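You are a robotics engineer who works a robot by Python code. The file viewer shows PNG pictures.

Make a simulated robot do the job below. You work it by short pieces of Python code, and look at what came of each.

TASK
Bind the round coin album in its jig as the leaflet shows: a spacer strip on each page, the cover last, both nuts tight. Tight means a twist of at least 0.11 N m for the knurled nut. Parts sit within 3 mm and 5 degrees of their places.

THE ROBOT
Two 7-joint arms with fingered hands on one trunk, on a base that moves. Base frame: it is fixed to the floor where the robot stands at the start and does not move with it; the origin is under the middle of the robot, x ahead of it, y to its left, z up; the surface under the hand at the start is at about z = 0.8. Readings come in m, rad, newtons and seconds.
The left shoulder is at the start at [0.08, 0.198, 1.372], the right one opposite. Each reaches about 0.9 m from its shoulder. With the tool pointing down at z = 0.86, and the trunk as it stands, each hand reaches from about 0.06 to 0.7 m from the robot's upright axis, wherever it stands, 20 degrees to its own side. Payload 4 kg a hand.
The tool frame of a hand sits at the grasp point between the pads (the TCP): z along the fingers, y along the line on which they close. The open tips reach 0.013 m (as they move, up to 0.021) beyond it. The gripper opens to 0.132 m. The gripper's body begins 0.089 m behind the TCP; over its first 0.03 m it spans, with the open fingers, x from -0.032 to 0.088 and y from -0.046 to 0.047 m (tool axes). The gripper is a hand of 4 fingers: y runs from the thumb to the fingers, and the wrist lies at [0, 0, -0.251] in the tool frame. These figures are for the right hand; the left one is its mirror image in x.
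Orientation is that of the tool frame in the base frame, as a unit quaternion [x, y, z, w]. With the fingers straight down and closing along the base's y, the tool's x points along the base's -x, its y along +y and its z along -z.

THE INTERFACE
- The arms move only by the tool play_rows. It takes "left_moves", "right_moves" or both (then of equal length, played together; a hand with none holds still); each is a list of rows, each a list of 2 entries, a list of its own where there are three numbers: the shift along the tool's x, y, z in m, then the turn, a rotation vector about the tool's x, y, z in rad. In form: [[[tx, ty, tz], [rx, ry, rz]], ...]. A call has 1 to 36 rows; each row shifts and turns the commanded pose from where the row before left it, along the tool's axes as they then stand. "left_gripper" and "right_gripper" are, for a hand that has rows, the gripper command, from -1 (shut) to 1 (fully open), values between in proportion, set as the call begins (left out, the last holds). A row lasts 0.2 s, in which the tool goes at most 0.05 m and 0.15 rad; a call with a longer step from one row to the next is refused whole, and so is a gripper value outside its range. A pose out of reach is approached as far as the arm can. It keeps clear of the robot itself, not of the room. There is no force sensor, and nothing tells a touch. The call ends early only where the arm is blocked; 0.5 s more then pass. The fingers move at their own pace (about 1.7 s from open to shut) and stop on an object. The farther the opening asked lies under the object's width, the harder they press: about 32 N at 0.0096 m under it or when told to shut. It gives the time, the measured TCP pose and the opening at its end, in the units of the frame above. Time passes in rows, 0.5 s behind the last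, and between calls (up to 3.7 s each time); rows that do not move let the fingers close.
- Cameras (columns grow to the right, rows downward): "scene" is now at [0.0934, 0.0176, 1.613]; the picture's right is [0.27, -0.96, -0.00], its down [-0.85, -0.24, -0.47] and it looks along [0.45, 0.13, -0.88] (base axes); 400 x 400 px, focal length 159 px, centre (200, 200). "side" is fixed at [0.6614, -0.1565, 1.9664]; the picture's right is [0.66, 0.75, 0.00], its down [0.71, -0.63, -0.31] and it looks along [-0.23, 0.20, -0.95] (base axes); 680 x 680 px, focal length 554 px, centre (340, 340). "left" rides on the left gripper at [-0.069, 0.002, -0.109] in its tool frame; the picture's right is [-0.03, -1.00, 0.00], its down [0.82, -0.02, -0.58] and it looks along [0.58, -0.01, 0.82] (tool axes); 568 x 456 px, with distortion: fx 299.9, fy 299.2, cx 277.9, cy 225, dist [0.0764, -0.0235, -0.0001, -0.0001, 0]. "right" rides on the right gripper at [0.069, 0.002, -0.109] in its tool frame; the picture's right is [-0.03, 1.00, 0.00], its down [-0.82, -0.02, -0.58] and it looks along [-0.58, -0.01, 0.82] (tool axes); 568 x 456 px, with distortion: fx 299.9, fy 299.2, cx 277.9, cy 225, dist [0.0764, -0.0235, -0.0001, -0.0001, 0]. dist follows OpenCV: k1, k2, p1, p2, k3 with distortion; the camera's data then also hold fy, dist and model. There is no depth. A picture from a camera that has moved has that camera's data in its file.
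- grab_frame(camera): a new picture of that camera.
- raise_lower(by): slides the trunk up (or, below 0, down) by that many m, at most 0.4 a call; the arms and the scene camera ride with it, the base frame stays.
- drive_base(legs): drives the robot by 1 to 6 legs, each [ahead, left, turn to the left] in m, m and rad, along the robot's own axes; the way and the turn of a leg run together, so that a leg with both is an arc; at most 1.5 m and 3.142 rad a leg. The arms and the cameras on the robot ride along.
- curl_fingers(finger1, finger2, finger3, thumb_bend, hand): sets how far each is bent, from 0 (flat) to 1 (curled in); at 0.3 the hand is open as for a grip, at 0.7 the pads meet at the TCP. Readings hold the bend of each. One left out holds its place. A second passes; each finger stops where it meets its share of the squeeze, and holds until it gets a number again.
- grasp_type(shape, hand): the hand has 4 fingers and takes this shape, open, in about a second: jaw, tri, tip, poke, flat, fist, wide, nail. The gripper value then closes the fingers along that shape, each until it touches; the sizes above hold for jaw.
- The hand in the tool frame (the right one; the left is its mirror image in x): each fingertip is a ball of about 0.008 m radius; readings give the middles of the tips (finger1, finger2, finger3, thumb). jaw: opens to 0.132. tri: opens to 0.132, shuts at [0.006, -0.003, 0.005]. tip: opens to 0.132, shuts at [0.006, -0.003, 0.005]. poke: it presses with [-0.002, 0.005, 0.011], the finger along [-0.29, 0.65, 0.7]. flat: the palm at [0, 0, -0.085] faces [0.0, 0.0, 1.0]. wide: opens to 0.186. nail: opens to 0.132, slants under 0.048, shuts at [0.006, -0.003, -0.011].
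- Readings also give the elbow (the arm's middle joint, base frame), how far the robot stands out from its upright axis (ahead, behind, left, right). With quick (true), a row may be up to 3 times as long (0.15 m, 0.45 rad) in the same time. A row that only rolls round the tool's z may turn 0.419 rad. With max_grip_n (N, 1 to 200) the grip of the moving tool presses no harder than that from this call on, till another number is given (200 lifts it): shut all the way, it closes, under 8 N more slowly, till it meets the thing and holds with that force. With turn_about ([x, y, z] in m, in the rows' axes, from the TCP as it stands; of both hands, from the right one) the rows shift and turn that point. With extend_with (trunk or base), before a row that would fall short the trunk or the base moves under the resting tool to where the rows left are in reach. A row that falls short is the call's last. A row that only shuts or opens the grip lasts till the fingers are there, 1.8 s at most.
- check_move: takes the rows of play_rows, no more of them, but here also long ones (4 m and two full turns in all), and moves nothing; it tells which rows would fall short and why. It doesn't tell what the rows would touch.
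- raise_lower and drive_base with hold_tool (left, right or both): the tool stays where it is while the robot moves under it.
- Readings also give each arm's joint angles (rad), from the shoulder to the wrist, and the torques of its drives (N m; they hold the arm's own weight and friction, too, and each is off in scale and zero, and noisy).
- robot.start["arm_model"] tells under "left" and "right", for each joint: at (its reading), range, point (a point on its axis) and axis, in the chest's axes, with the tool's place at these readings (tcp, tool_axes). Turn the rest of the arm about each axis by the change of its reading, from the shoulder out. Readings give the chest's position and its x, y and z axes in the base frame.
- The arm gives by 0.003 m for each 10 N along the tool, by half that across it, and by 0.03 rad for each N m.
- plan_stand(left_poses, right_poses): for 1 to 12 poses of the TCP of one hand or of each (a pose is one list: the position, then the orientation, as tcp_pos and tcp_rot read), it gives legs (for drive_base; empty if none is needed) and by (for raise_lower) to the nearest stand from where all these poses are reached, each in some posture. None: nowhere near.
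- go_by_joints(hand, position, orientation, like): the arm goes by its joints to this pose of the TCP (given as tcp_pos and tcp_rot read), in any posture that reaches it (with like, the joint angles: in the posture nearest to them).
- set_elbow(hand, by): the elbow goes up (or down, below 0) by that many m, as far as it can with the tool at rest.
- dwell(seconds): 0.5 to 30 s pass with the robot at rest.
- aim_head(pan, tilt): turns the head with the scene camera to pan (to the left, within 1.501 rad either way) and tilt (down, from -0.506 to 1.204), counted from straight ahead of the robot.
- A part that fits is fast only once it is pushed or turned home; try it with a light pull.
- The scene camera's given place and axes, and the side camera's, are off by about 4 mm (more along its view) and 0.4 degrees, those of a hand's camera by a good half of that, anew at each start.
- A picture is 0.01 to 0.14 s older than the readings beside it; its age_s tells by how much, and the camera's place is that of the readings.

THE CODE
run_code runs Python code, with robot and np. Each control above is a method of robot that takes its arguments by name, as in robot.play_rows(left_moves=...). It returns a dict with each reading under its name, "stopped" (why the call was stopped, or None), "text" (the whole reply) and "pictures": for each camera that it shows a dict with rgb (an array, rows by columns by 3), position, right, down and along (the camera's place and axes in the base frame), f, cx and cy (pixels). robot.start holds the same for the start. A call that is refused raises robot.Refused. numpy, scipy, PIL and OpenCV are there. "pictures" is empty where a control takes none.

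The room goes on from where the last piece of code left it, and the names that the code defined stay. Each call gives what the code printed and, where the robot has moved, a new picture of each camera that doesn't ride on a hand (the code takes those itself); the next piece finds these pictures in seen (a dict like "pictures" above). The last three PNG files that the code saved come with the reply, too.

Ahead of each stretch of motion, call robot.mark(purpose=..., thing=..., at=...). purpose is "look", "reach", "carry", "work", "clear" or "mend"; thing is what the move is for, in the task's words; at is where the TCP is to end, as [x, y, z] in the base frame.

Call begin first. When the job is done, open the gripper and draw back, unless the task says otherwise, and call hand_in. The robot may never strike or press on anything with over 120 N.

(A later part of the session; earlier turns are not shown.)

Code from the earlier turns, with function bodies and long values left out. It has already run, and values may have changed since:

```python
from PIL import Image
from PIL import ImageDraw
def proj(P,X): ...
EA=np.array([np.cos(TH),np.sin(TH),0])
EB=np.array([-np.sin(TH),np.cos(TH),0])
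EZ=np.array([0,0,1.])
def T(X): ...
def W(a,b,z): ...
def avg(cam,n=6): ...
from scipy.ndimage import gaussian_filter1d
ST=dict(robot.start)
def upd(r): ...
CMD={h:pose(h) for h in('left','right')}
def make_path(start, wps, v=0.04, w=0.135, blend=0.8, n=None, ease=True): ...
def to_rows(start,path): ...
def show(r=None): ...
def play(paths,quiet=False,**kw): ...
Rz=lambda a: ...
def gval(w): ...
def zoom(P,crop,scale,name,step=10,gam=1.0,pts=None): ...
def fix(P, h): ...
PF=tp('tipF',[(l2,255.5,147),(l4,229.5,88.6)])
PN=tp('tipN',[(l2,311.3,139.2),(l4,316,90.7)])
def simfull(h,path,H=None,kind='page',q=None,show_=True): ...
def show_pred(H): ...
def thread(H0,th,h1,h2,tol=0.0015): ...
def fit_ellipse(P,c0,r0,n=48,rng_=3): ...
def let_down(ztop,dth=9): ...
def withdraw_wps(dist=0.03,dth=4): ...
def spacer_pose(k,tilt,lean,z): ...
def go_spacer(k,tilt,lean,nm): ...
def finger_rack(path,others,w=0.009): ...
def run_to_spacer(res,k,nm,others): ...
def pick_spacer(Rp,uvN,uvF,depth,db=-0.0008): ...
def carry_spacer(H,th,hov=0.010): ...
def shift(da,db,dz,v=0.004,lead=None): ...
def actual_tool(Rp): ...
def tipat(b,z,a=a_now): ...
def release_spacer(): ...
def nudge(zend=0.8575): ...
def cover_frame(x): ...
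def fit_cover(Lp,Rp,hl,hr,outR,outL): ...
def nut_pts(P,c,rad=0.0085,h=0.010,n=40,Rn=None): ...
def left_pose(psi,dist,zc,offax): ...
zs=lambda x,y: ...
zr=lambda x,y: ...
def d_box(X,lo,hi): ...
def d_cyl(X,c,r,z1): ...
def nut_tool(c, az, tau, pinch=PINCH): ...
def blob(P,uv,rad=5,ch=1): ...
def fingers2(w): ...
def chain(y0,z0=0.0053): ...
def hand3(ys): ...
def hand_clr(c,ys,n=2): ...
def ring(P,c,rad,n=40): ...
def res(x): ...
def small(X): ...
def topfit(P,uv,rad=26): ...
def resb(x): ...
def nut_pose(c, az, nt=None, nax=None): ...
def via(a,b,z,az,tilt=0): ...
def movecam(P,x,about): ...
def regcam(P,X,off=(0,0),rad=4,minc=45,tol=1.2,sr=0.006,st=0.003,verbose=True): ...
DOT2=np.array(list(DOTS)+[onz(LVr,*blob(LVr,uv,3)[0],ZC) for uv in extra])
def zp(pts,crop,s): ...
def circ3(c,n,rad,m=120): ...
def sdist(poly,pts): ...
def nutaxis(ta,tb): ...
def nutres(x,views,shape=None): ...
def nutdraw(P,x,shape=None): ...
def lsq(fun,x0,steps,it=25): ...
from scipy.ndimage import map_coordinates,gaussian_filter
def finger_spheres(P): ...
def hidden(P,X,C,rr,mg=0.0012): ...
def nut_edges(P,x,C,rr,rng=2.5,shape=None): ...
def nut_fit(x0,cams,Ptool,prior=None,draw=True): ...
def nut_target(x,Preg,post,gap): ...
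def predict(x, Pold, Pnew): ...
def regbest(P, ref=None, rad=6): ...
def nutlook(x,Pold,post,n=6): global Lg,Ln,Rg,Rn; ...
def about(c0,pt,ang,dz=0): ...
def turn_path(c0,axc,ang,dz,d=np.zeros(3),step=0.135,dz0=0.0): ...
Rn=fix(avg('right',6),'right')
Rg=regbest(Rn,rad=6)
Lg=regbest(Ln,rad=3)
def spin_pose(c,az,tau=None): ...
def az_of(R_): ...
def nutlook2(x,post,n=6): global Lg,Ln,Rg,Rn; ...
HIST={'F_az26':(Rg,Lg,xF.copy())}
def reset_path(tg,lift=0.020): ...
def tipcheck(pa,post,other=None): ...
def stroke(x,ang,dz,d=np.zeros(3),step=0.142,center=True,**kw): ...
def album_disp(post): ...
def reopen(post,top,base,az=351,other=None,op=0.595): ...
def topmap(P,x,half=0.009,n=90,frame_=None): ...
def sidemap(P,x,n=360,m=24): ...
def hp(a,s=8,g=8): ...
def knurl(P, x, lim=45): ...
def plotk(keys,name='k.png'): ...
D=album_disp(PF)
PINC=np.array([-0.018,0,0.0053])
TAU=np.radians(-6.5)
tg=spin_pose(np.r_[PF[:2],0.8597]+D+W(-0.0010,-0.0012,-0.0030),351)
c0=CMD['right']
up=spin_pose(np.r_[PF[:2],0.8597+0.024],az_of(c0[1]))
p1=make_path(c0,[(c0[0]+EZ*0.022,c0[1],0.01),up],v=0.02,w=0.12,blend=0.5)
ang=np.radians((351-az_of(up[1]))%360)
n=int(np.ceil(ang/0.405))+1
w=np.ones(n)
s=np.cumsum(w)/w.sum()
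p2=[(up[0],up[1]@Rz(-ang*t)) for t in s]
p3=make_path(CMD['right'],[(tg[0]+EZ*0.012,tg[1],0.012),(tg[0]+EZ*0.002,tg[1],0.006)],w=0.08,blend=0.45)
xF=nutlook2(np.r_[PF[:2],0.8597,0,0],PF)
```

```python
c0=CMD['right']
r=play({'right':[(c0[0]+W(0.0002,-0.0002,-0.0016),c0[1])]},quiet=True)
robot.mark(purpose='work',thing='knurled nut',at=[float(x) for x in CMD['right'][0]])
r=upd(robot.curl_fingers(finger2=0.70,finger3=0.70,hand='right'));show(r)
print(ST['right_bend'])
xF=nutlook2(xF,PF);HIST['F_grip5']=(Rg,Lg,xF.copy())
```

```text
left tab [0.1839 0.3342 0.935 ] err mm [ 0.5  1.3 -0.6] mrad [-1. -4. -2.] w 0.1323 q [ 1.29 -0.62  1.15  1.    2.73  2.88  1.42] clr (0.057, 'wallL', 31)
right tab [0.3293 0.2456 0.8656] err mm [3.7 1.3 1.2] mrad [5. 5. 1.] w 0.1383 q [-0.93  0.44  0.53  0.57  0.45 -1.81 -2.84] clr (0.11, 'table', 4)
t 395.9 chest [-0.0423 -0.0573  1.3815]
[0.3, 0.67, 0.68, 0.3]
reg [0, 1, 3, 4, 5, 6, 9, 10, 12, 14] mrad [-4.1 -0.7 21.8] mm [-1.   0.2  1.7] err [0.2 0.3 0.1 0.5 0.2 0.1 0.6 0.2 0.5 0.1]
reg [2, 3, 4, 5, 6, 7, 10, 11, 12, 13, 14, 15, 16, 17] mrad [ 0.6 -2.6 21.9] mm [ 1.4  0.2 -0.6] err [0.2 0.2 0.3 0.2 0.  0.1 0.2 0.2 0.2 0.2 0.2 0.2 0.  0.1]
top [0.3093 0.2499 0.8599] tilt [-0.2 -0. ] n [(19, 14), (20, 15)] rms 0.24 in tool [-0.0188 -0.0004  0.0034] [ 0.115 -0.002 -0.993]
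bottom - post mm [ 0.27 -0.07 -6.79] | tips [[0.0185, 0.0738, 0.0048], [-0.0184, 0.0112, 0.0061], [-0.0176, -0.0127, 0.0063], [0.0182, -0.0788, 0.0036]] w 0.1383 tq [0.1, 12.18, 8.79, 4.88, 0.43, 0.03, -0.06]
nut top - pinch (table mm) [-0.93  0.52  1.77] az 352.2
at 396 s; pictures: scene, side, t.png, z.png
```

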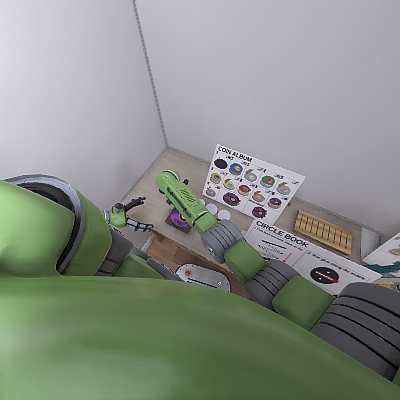

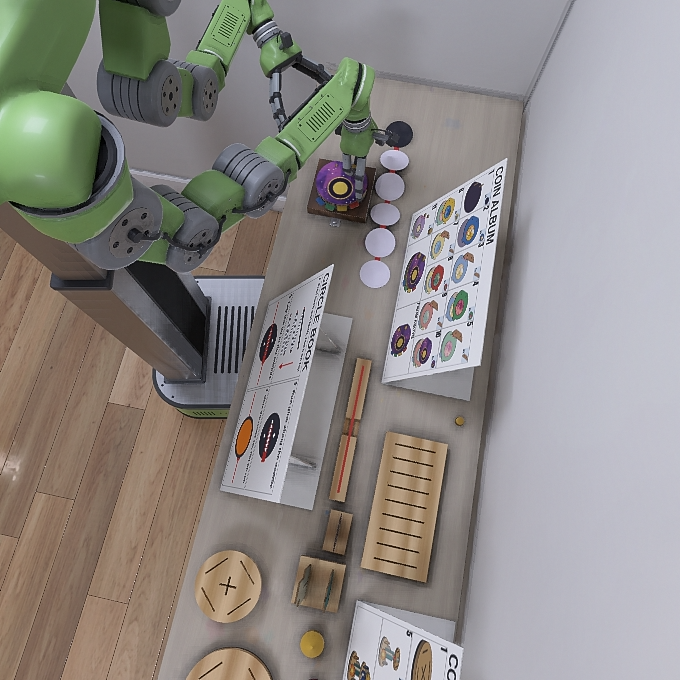

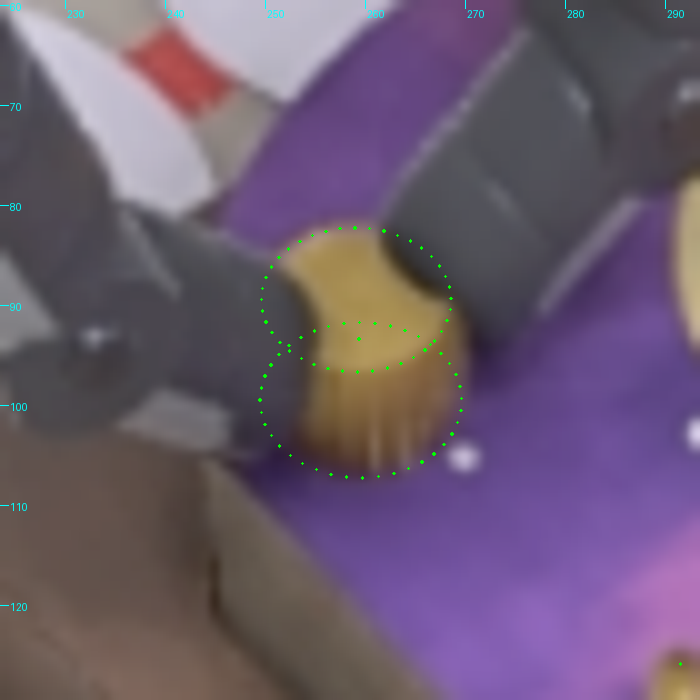

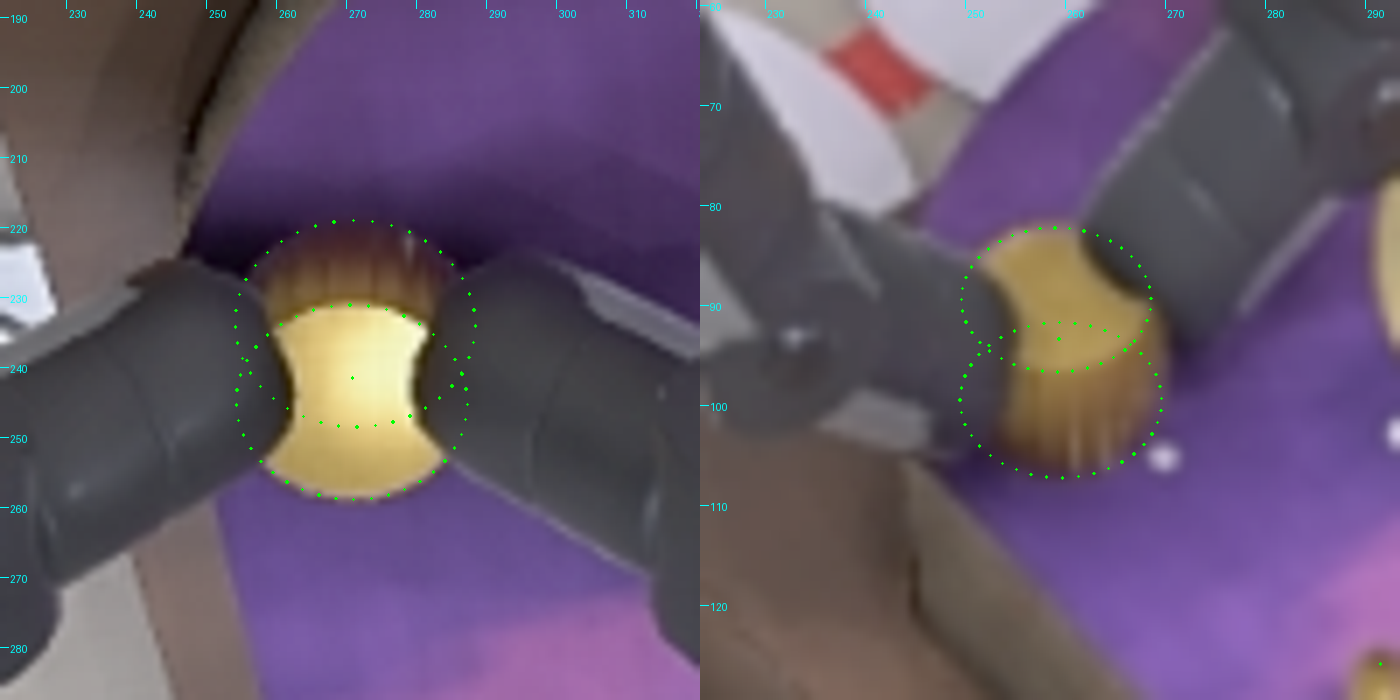

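```python
def knurl2(P,x,lim=50,z0=0.003):
    # brightness along the side of the nut that faces this camera, against the angle in the album's frame
    az=np.degrees(np.arctan2((P['position']-x[:3])@EB,(P['position']-x[:3])@EA))%360;a_=np.round(az)+np.arange(-lim,lim+.01,0.5);an=np.radians(a_);zz=np.linspace(z0,0.009,10)
    X=x[:3]+0.00885*(np.cos(an)[None,:,None]*EA+np.sin(an)[None,:,None]*EB)-zz[:,None,None]*EZ;uv=proj(P,X)
    v=np.log(map_coordinates(P['rgb'][...,:2].astype(float).sum(2),[uv[...,1],uv[...,0]],order=3)+5).mean(0)
    return a_,v-gaussian_filter1d(v,14)
def plotk(keys,name='k.png'):
    im=Image.new('RGB',(1400,150*len(keys)),'white');d=ImageDraw.Draw(im)
    for i,k in enumerate(keys):
        P,L_,x=HIST[k];a_,v=knurl(P,x);d.line([(350+7*a,75+150*i-450*w) for a,w in zip(a_,v)],fill='black',width=2);d.text((5,150*i+5),k+' az %.1f (hand frame | album frame, left cam)'%az_of(P['toolR']),fill='red')
        for t in range(-45,46,15): d.line([(350+7*t,150*i),(350+7*t,150*i+150)],fill=(200,200,255))
        a_,v=knurl2(L_,x);m=a_[len(a_)//2];m=5*round(m/5) if i==0 else m0;m0=m;d.line([(1050+6.5*(a-m),75+150*i-600*w) for a,w in zip(a_,v)],fill='blue',width=2)
        for t in range(-45,46,15): d.line([(1050+6.5*t,150*i),(1050+6.5*t,150*i+150)],fill=(200,200,255))
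    im.save(name)
def stroke(x,ang,dz,d=np.zeros(3),step=0.142,center=True,**kw):
    c0=CMD['right'];nt=(x[:3]-Rg['toolp'])@Rg['toolR'];axc=c0[0]+c0[1]@nt
    pa=turn_path(c0,axc,np.radians(ang),dz,step=step)
    dx=np.array([nt[0]-(PINC[0]-np.tan(TAU)*(PINC[2]-nt[2])),0,0])*center
    pa=[(p+(d+R_@dx)*min(1,(i+1)/min(4,len(pa))),R_) for i,(p,R_) in enumerate(pa)]
    sub=pa[::-1][::int(np.ceil(len(pa)/36))][::-1]
    r=robot.check_move(right_moves=to_rows(CMD['right'],sub));assert r['text'].startswith('every'),r['text']
    robot.mark(purpose='work',thing='knurled nut',at=[float(v) for v in pa[-1][0]])
    return play({'right':pa},**kw)
r=stroke(xF,7,0,center=False,step=0.14)
xF=nutlook2(xF,PF,n=10);HIST['F_5a']=(Rg,Lg,xF.copy());print(ST['right_bend'])
plotk(['F_start5','F_grip5','F_5a'])
```

```text
left tab [0.1835 0.3342 0.9351] err mm [ 0.1  1.3 -0.5] mrad [-1. -4. -2.] w 0.1323 q [ 1.29 -0.62  1.15  1.    2.73  2.88  1.42] clr (0.059, 'wallL', 31)
right tab [0.3275 0.2436 0.8666] err mm [2.3 1.5 2.2] mrad [ 4. -1.  2.] w 0.1383 q [-0.93  0.44  0.54  0.55  0.46 -1.82 -2.72] clr (0.109, 'table', 4)
t 396.9 chest [-0.0415 -0.0587  1.3808]
reg [0, 1, 4, 5, 6, 9, 10, 12, 14, 15, 16] mrad [-2.4 -3.8 12. ] mm [-2.2  0.6  1.6] err [0.3 0.2 0.6 0.3 0.2 0.7 0.  0.9 0.1 0.4 0.1]
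reg [1, 2, 3, 4, 5, 6, 7, 10, 11, 12, 14, 15, 16, 17] mrad [ 2.5 -2.2 13.8] mm [ 1.3 -0.1 -0.5] err [0.3 0.  0.2 0.1 0.1 0.2 0.1 0.1 0.1 0.2 0.1 0.  0.1 0.1]
top [0.3093 0.2498 0.8602] tilt [-0.  -1.3] n [(19, 15), (20, 16)] rms 0.28 in tool [-0.0184 -0.0003  0.0042] [ 0.121  0.016 -0.993]
bottom - post mm [ 0.22  0.04 -6.48] | tips [[0.0185, 0.0738, 0.0048], [-0.0179, 0.0115, 0.0069], [-0.0176, -0.0127, 0.0063], [0.0182, -0.0788, 0.0036]] w 0.1383 tq [0.7, 12.43, 9.46, 4.94, 0.15, -0.18, -0.03]
nut top - pinch (table mm) [-0.39  0.41  1.06] az 344.7
[0.3, 0.67, 0.67, 0.3]
at 397 s; pictures: scene, side, t.png, z.png, k.png
```

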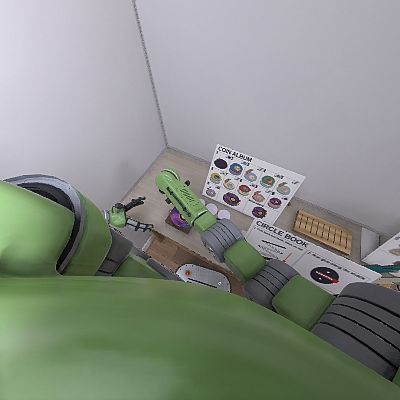

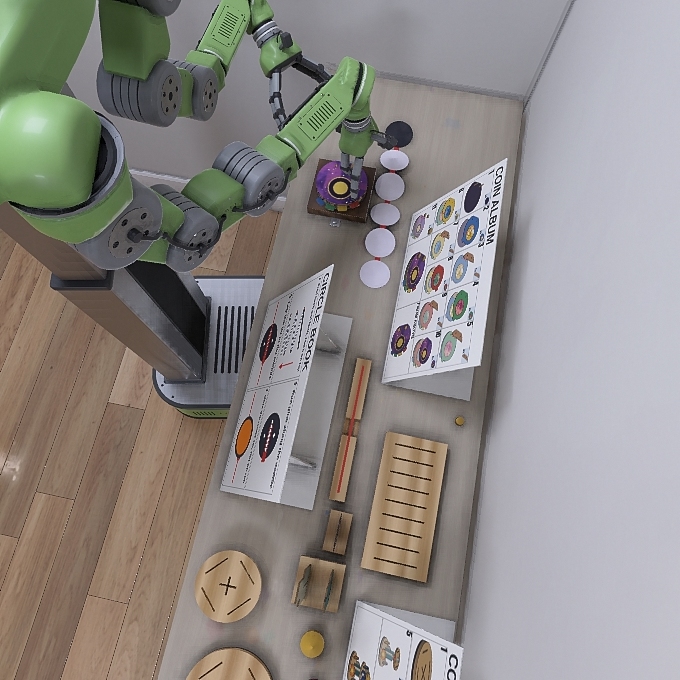

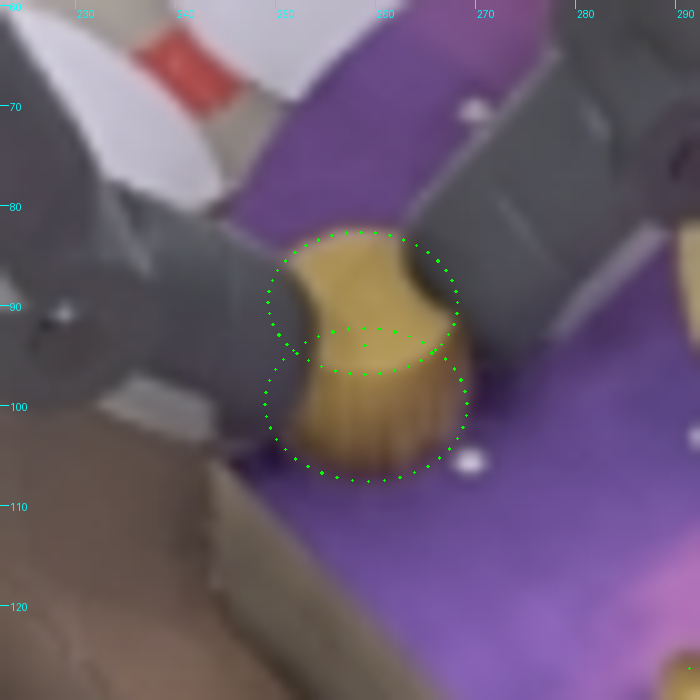

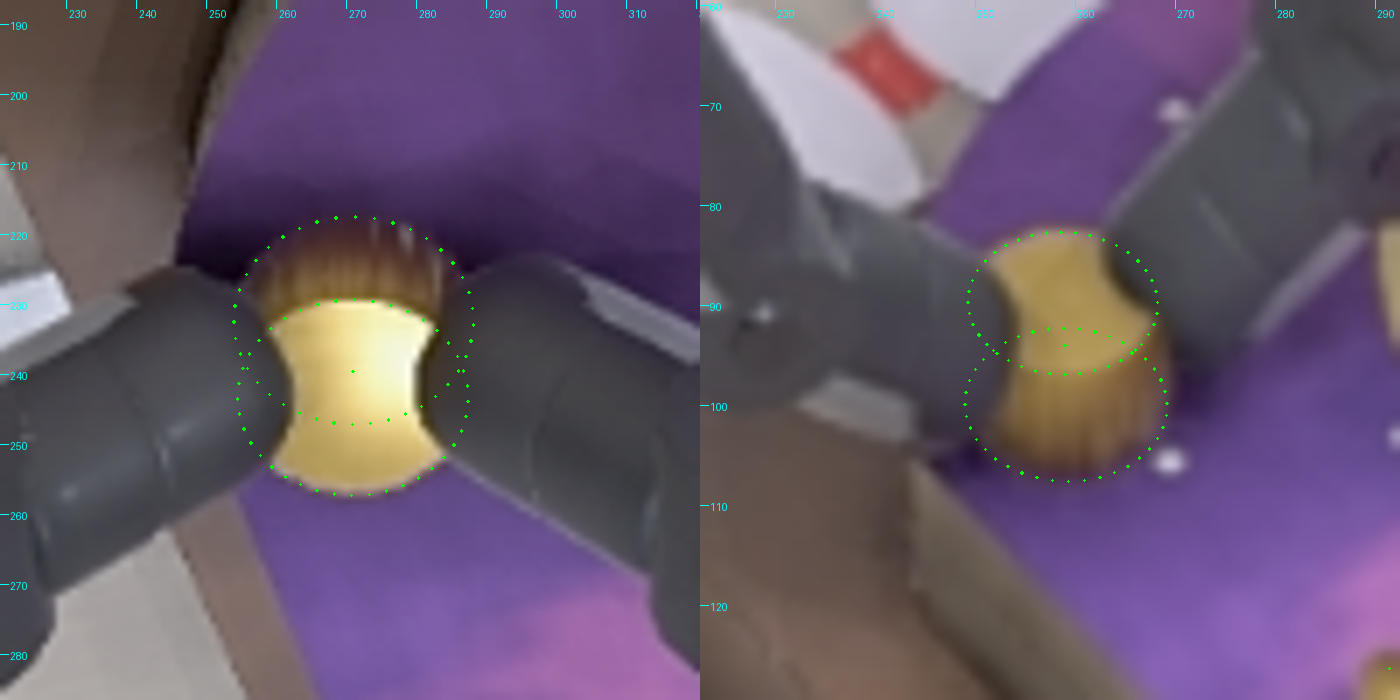

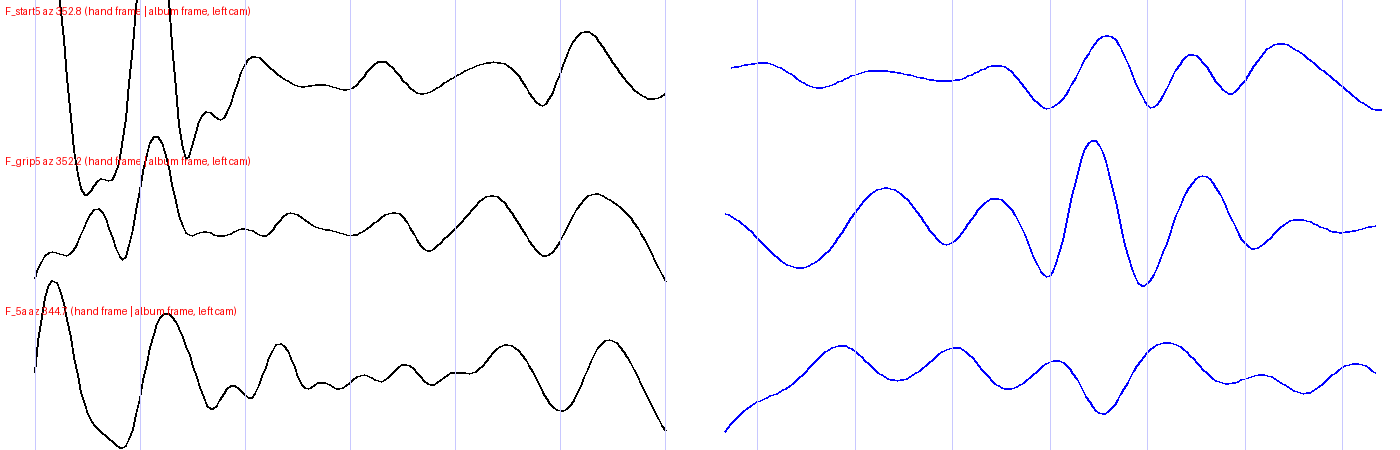

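```python
r=stroke(xF,67.5,-0.0001,center=True)
xF=nutlook2(xF,PF,n=10);HIST['F_5b']=(Rg,Lg,xF.copy());print(ST['right_bend'])
plotk(['F_grip5','F_5a','F_5b'])
```

```text
left tab [0.1836 0.3343 0.9357] err mm [0.2 1.4 0.1] mrad [-1. -3. -2.] w 0.1323 q [ 1.29 -0.61  1.15  1.    2.73  2.88  1.42] clr (0.059, 'wallL', 31)
right tab [0.3124 0.2266 0.8653] err mm [ 2.6 -3.6  1.1] mrad [1. 1. 2.] w 0.1387 q [-0.92  0.5   0.61  0.32  0.53 -1.86 -1.53] clr (0.093, 'alb', 16)
t 399.6 chest [-0.0434 -0.0603  1.3815]
reg [4, 5, 6, 15, 16] mrad [7.7 3.  1.4] mm [ 1.  -1.8  0.5] err [1.2 0.6 0.2 0.1 1.1 0.8]
reg [2, 3, 4, 5, 6, 11] mrad [-0.1 -2.5 -0.2] mm [ 1.   1.2 -2.3] err [1.  0.8 0.3 0.5 1.  0.2]
top [0.309  0.2524 0.8603] tilt [ 4.7 -1.7] n [(18, 2), (4, 19)] rms 0.35 in tool [-0.0255  0.0014  0.0018] [ 0.136 -0.088 -0.987]
bottom - post mm [-0.87  2.66 -6.38] | tips [[0.0185, 0.0738, 0.0048], [-0.0177, 0.01, 0.0041], [-0.0181, -0.0089, 0.0053], [0.0182, -0.0788, 0.0036]] w 0.1387 tq [-0.98, 15.12, 11.17, 6.95, 1.03, 2.64, 0.06]
nut top - pinch (table mm) [-2.32  7.64  2.73] az 276.4
[0.3, 0.69, 0.7, 0.3]
at 404 s; pictures: scene, side, t.png, z.png, k.png
```

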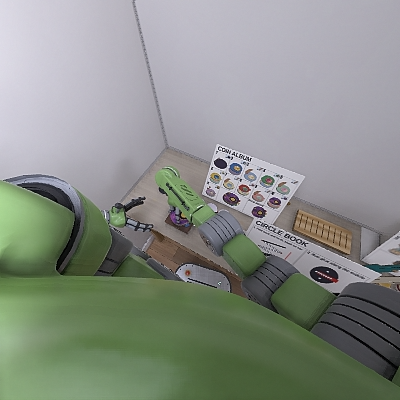

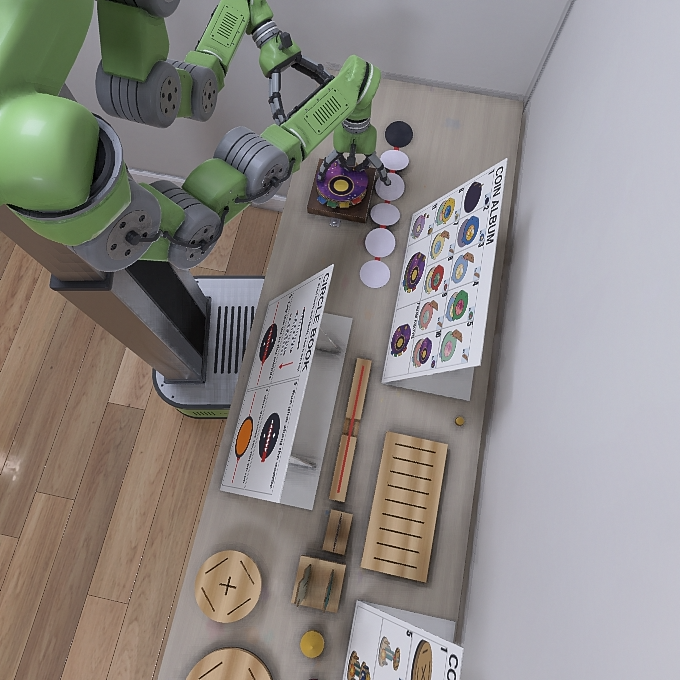

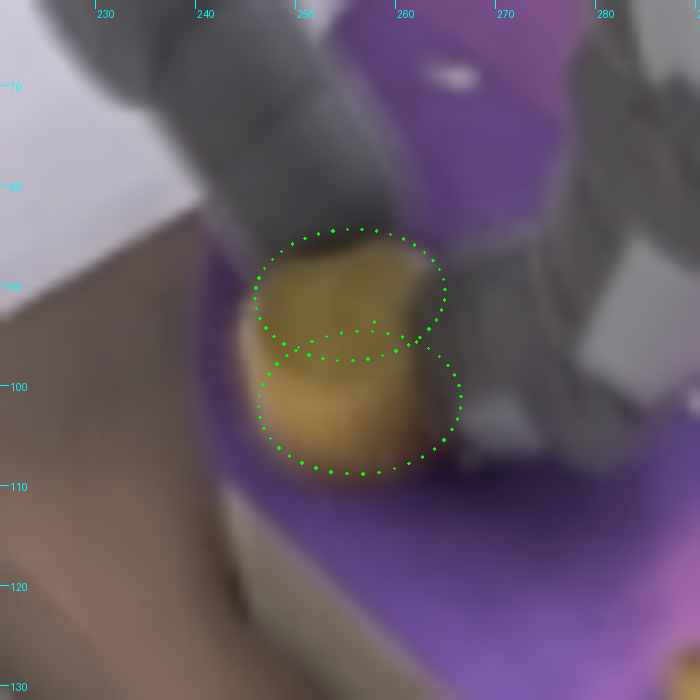

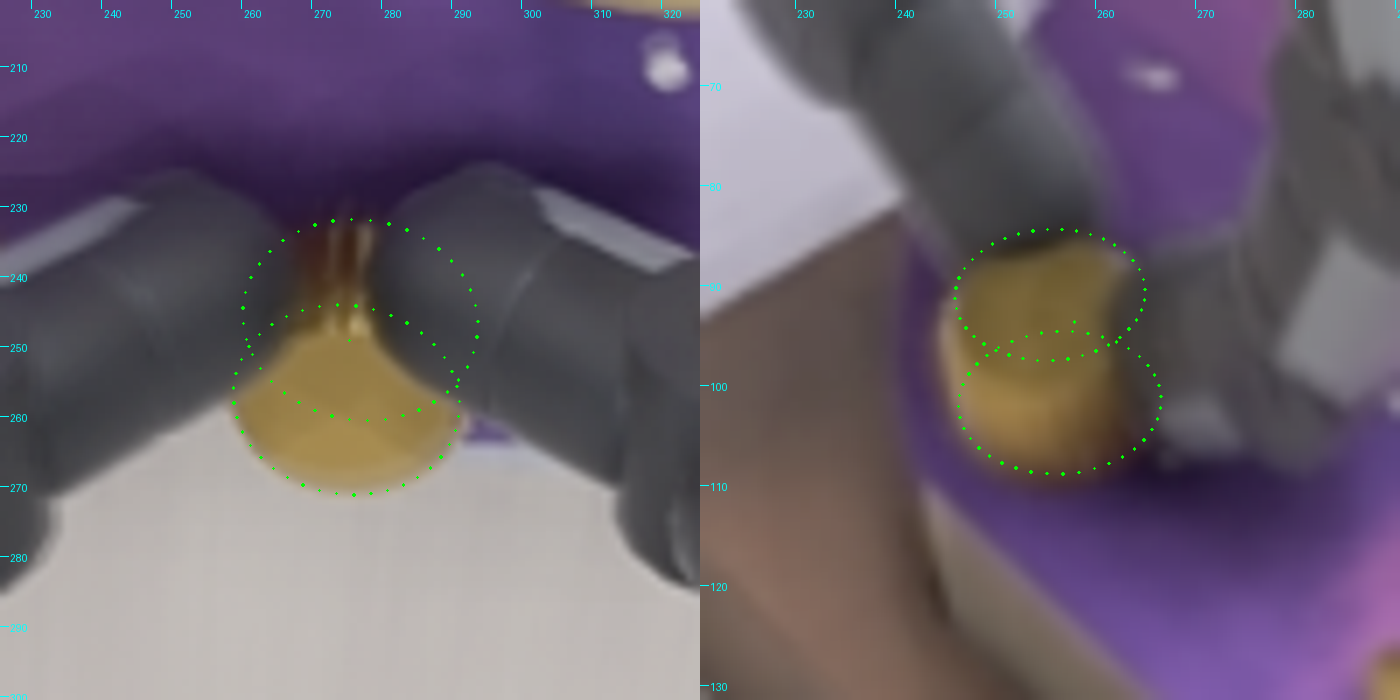

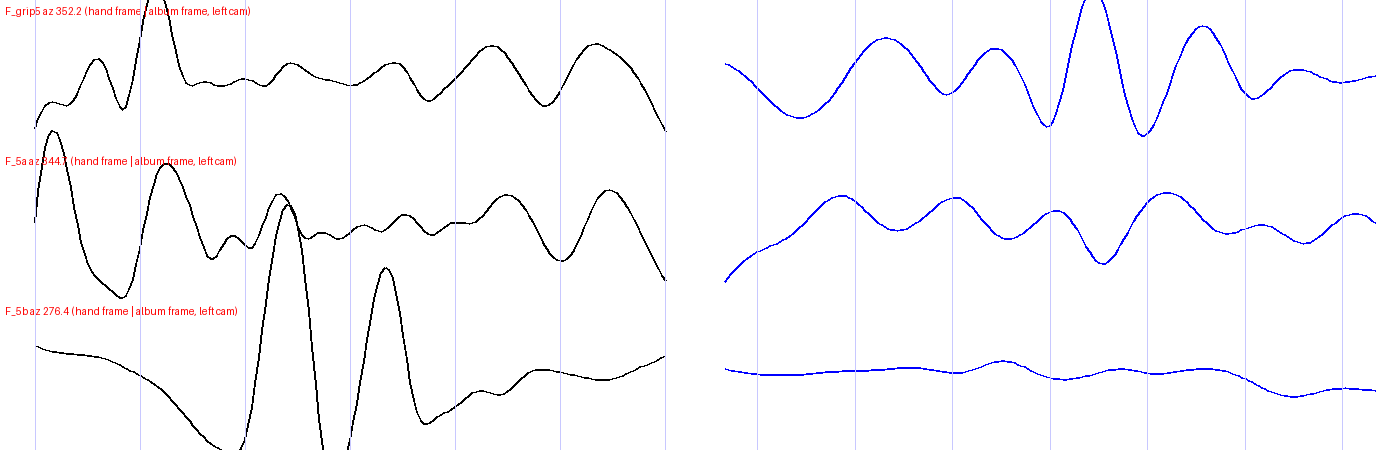

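```python
Rn=fix(avg('right',3),'right');Ln=fix(avg('left',3),'left');Sd=avg('side',3)
Image.fromarray(Rn['rgb']).resize((1136,912),Image.LANCZOS).save('r.png')
zoom(Ln,(150,0,420,230),4,'l.png',step=20,gam=0.7,pts=np.vstack([proj(Ln,DOT2)]))
zoom(Sd,(290,120,410,240),7,'s.png',step=20,gam=0.8)
```

```text
at 409 s; pictures: r.png, l.png, s.png
```

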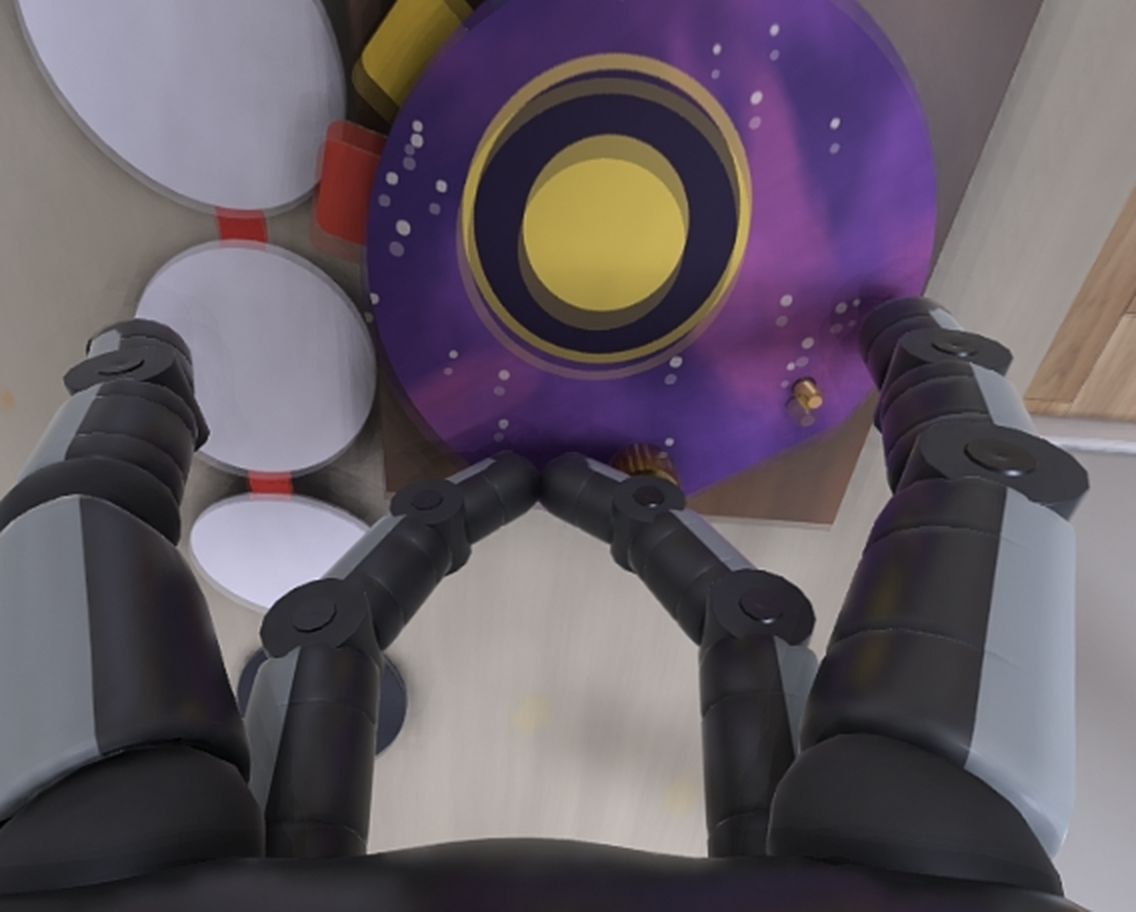

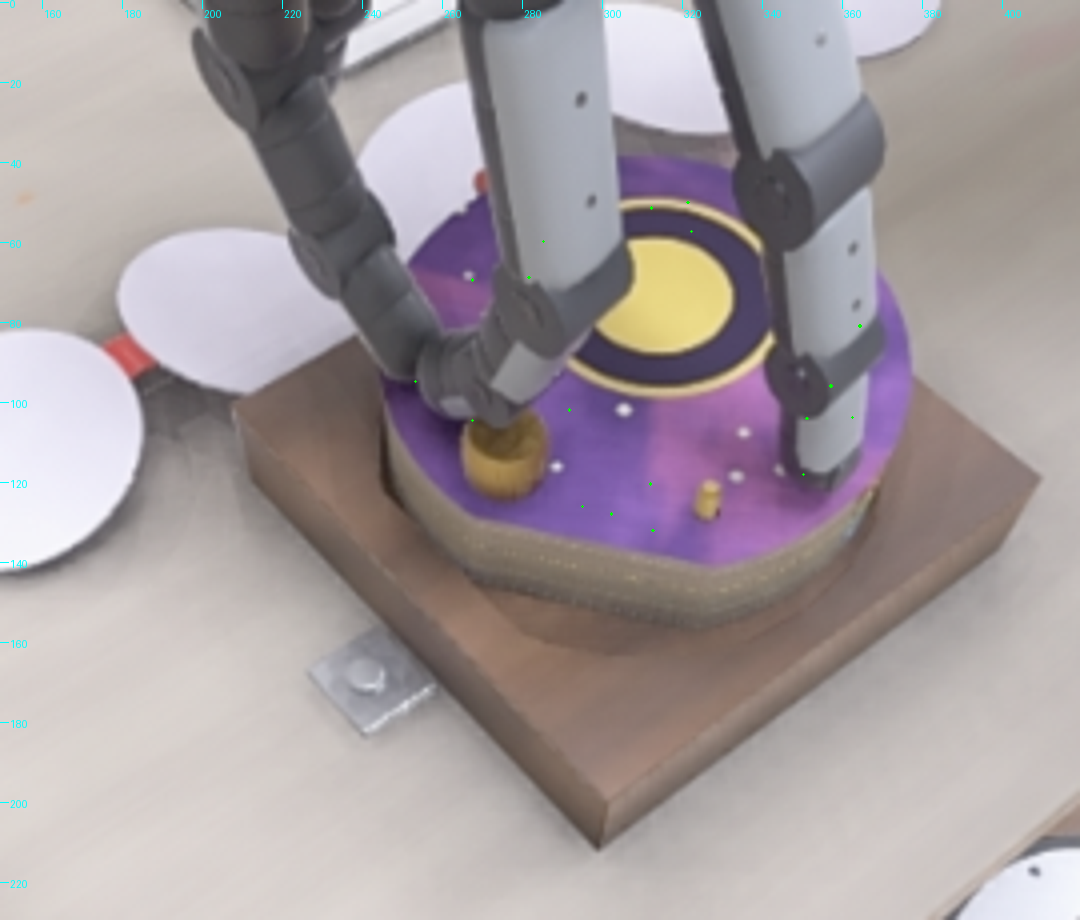

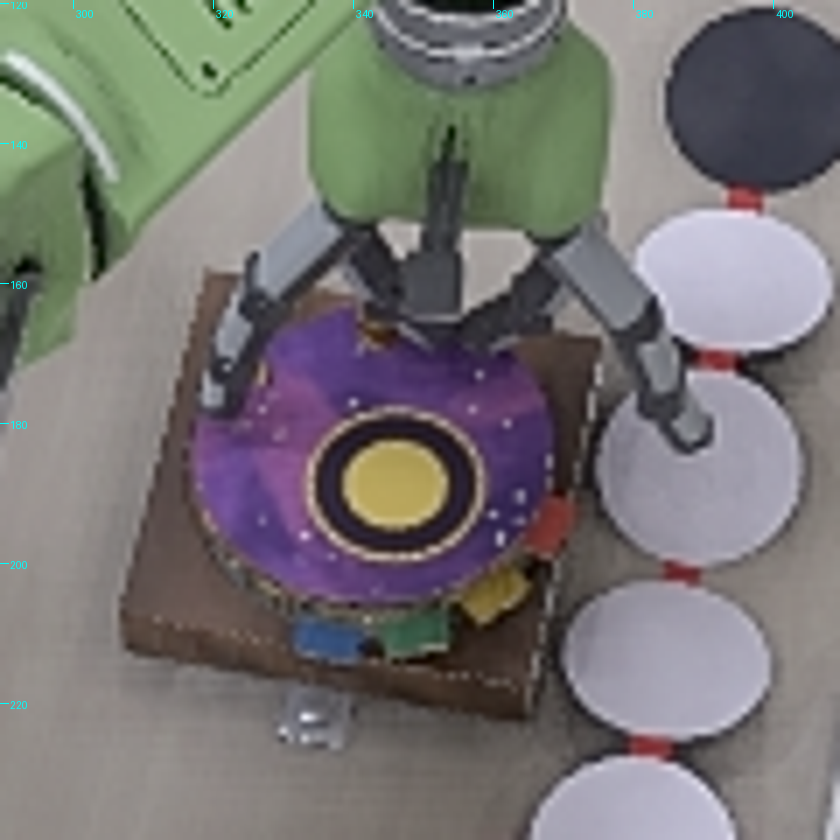

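```python
Rn=fix(avg('right',5),'right');Ln=fix(avg('left',5),'left');Sd=avg('side',4)
Image.fromarray(Rn['rgb']).resize((1136,912),Image.LANCZOS).save('r.png')
zoom(Ln,(200,20,400,190),6,'l.png',step=10,gam=0.7)
print(T(Rn['toolp']),T(CMD['right'][0]),Rn.get('age_s'))
print(np.round(T(DOT2),4))
```

```text
[0.3143 0.2303 0.8639] [0.3098 0.2301 0.8642] 0.029
[[0.3243 0.2096 0.8488]
 [0.3317 0.2203 0.8488]
 [0.2883 0.2278 0.8488]
 [0.2616 0.2275 0.8488]
 [0.2521 0.2354 0.8488]
 [0.2609 0.2394 0.8488]
 [0.2661 0.2429 0.8488]
 [0.2991 0.2465 0.8488]
 [0.3157 0.2495 0.8488]
 [0.3311 0.1995 0.8488]
 [0.3235 0.1722 0.8488]
 [0.3195 0.164  0.8488]
 [0.3119 0.1698 0.8488]
 [0.2656 0.16   0.8488]
 [0.257  0.1778 0.8488]
 [0.2536 0.1885 0.8488]
 [0.2474 0.1806 0.8488]
 [0.2428 0.2001 0.8488]]
at 415 s; pictures: r.png, l.png
```

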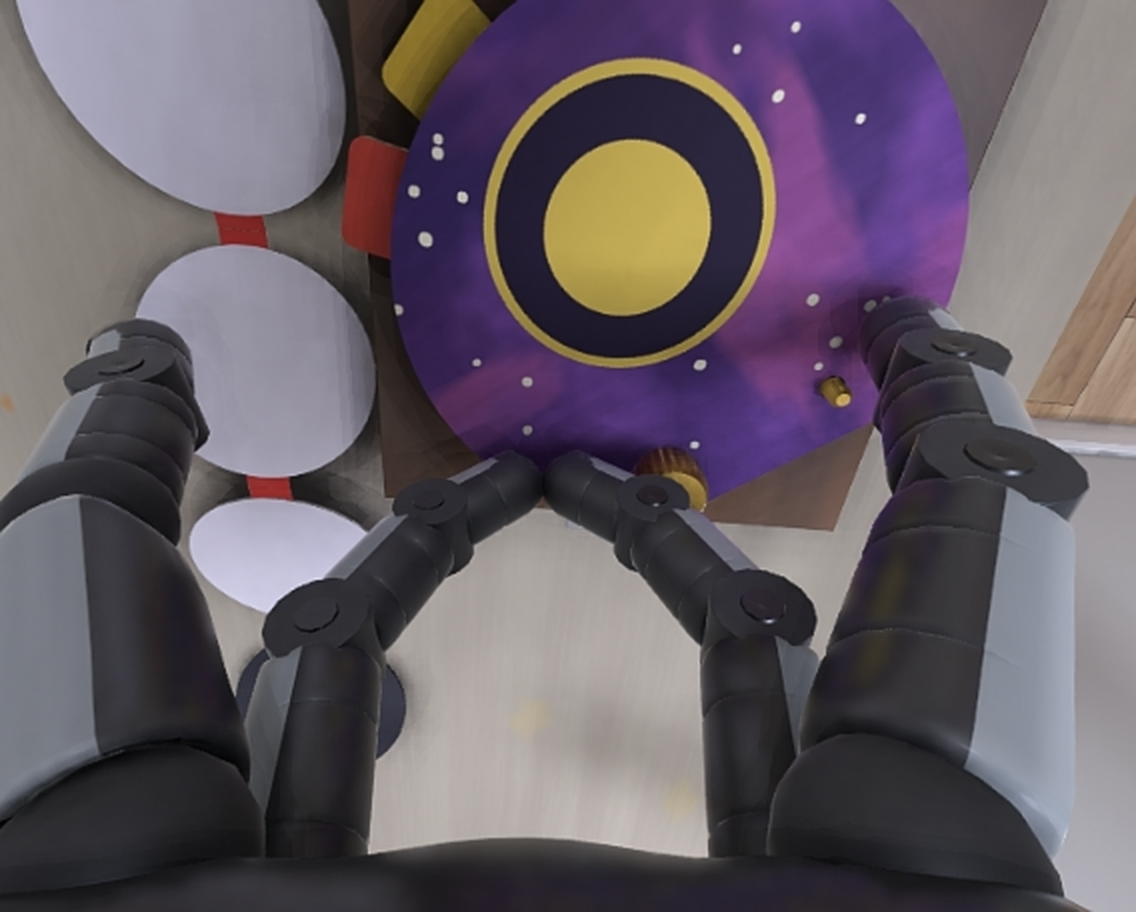

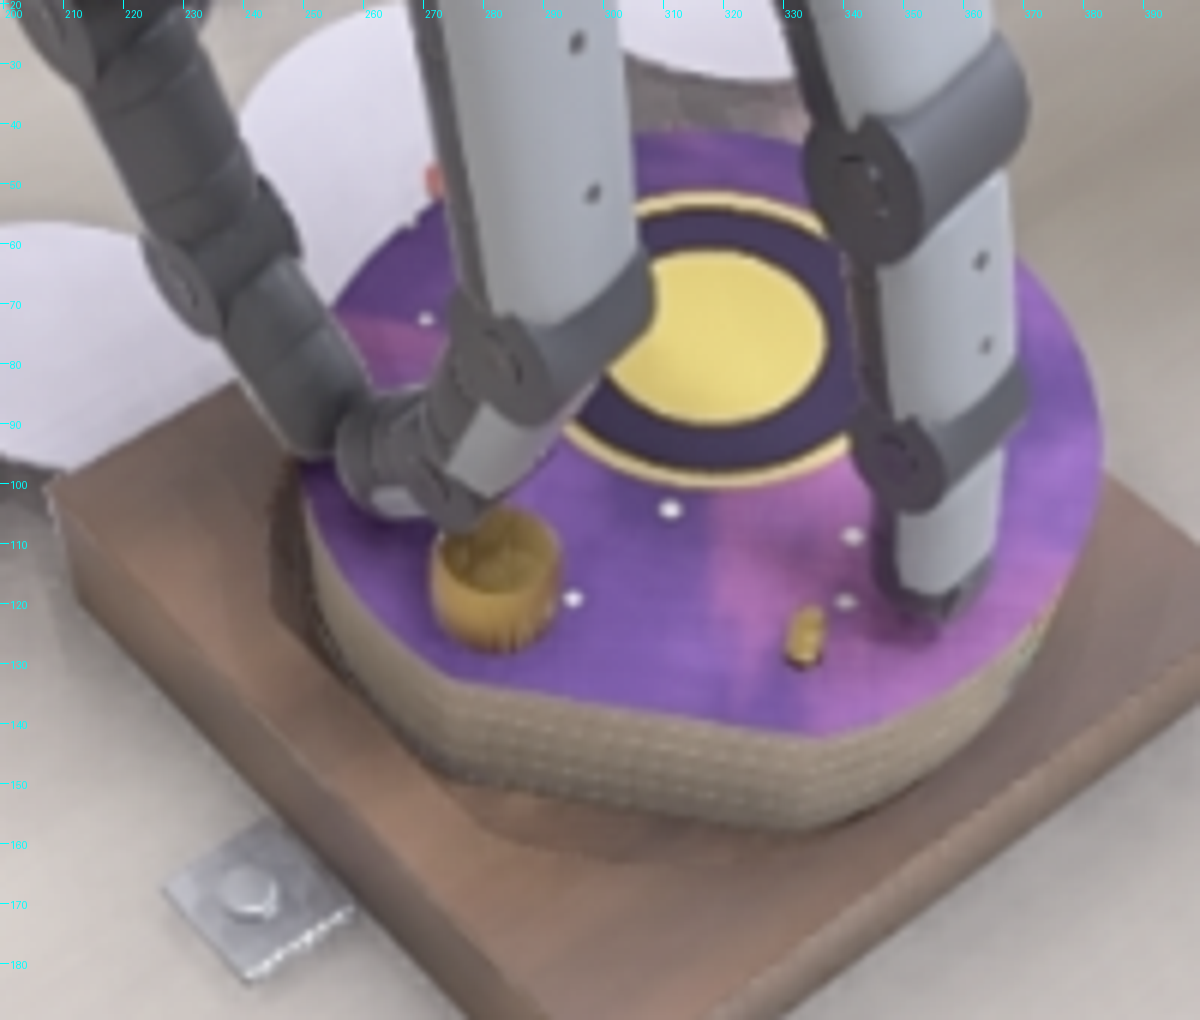

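```python
c0=CMD['right']
path=make_path(c0,[(c0[0]+EZ*0.035,c0[1])],v=0.012,blend=0.4)
robot.mark(purpose='mend',thing='coin album',at=[float(v) for v in path[-1][0]])
r=play({'right':path})
robot.grab_frame(camera='right');robot.grab_frame(camera='left')
Rn=fix(avg('right',5),'right');Ln=fix(avg('left',5),'left');Sd=avg('side',4)
Image.fromarray(Rn['rgb']).resize((1136,912),Image.LANCZOS).save('r.png')
zoom(Ln,(200,20,420,220),6,'l.png',step=10,gam=0.7)
zoom(Sd,(290,120,410,240),7,'s.png',step=20,gam=0.8)
```

```text
left tab [0.184  0.3343 0.9359] err mm [0.5 1.4 0.3] mrad [-4. -4. -2.] w 0.1323 q [ 1.29 -0.62  1.15  1.    2.73  2.88  1.42] clr (0.058, 'wallL', 31)
right tab [0.3119 0.2299 0.8984] err mm [ 2.1 -0.2 -0.8] mrad [ 9. -6.  2.] w 0.1386 q [-0.93  0.43  0.76  0.33  0.58 -1.96 -1.48] clr (0.11, 'alb', 16)
t 416.9 chest [-0.0422 -0.058   1.3812]
at 417 s; pictures: scene, side, r.png, l.png, s.png
```

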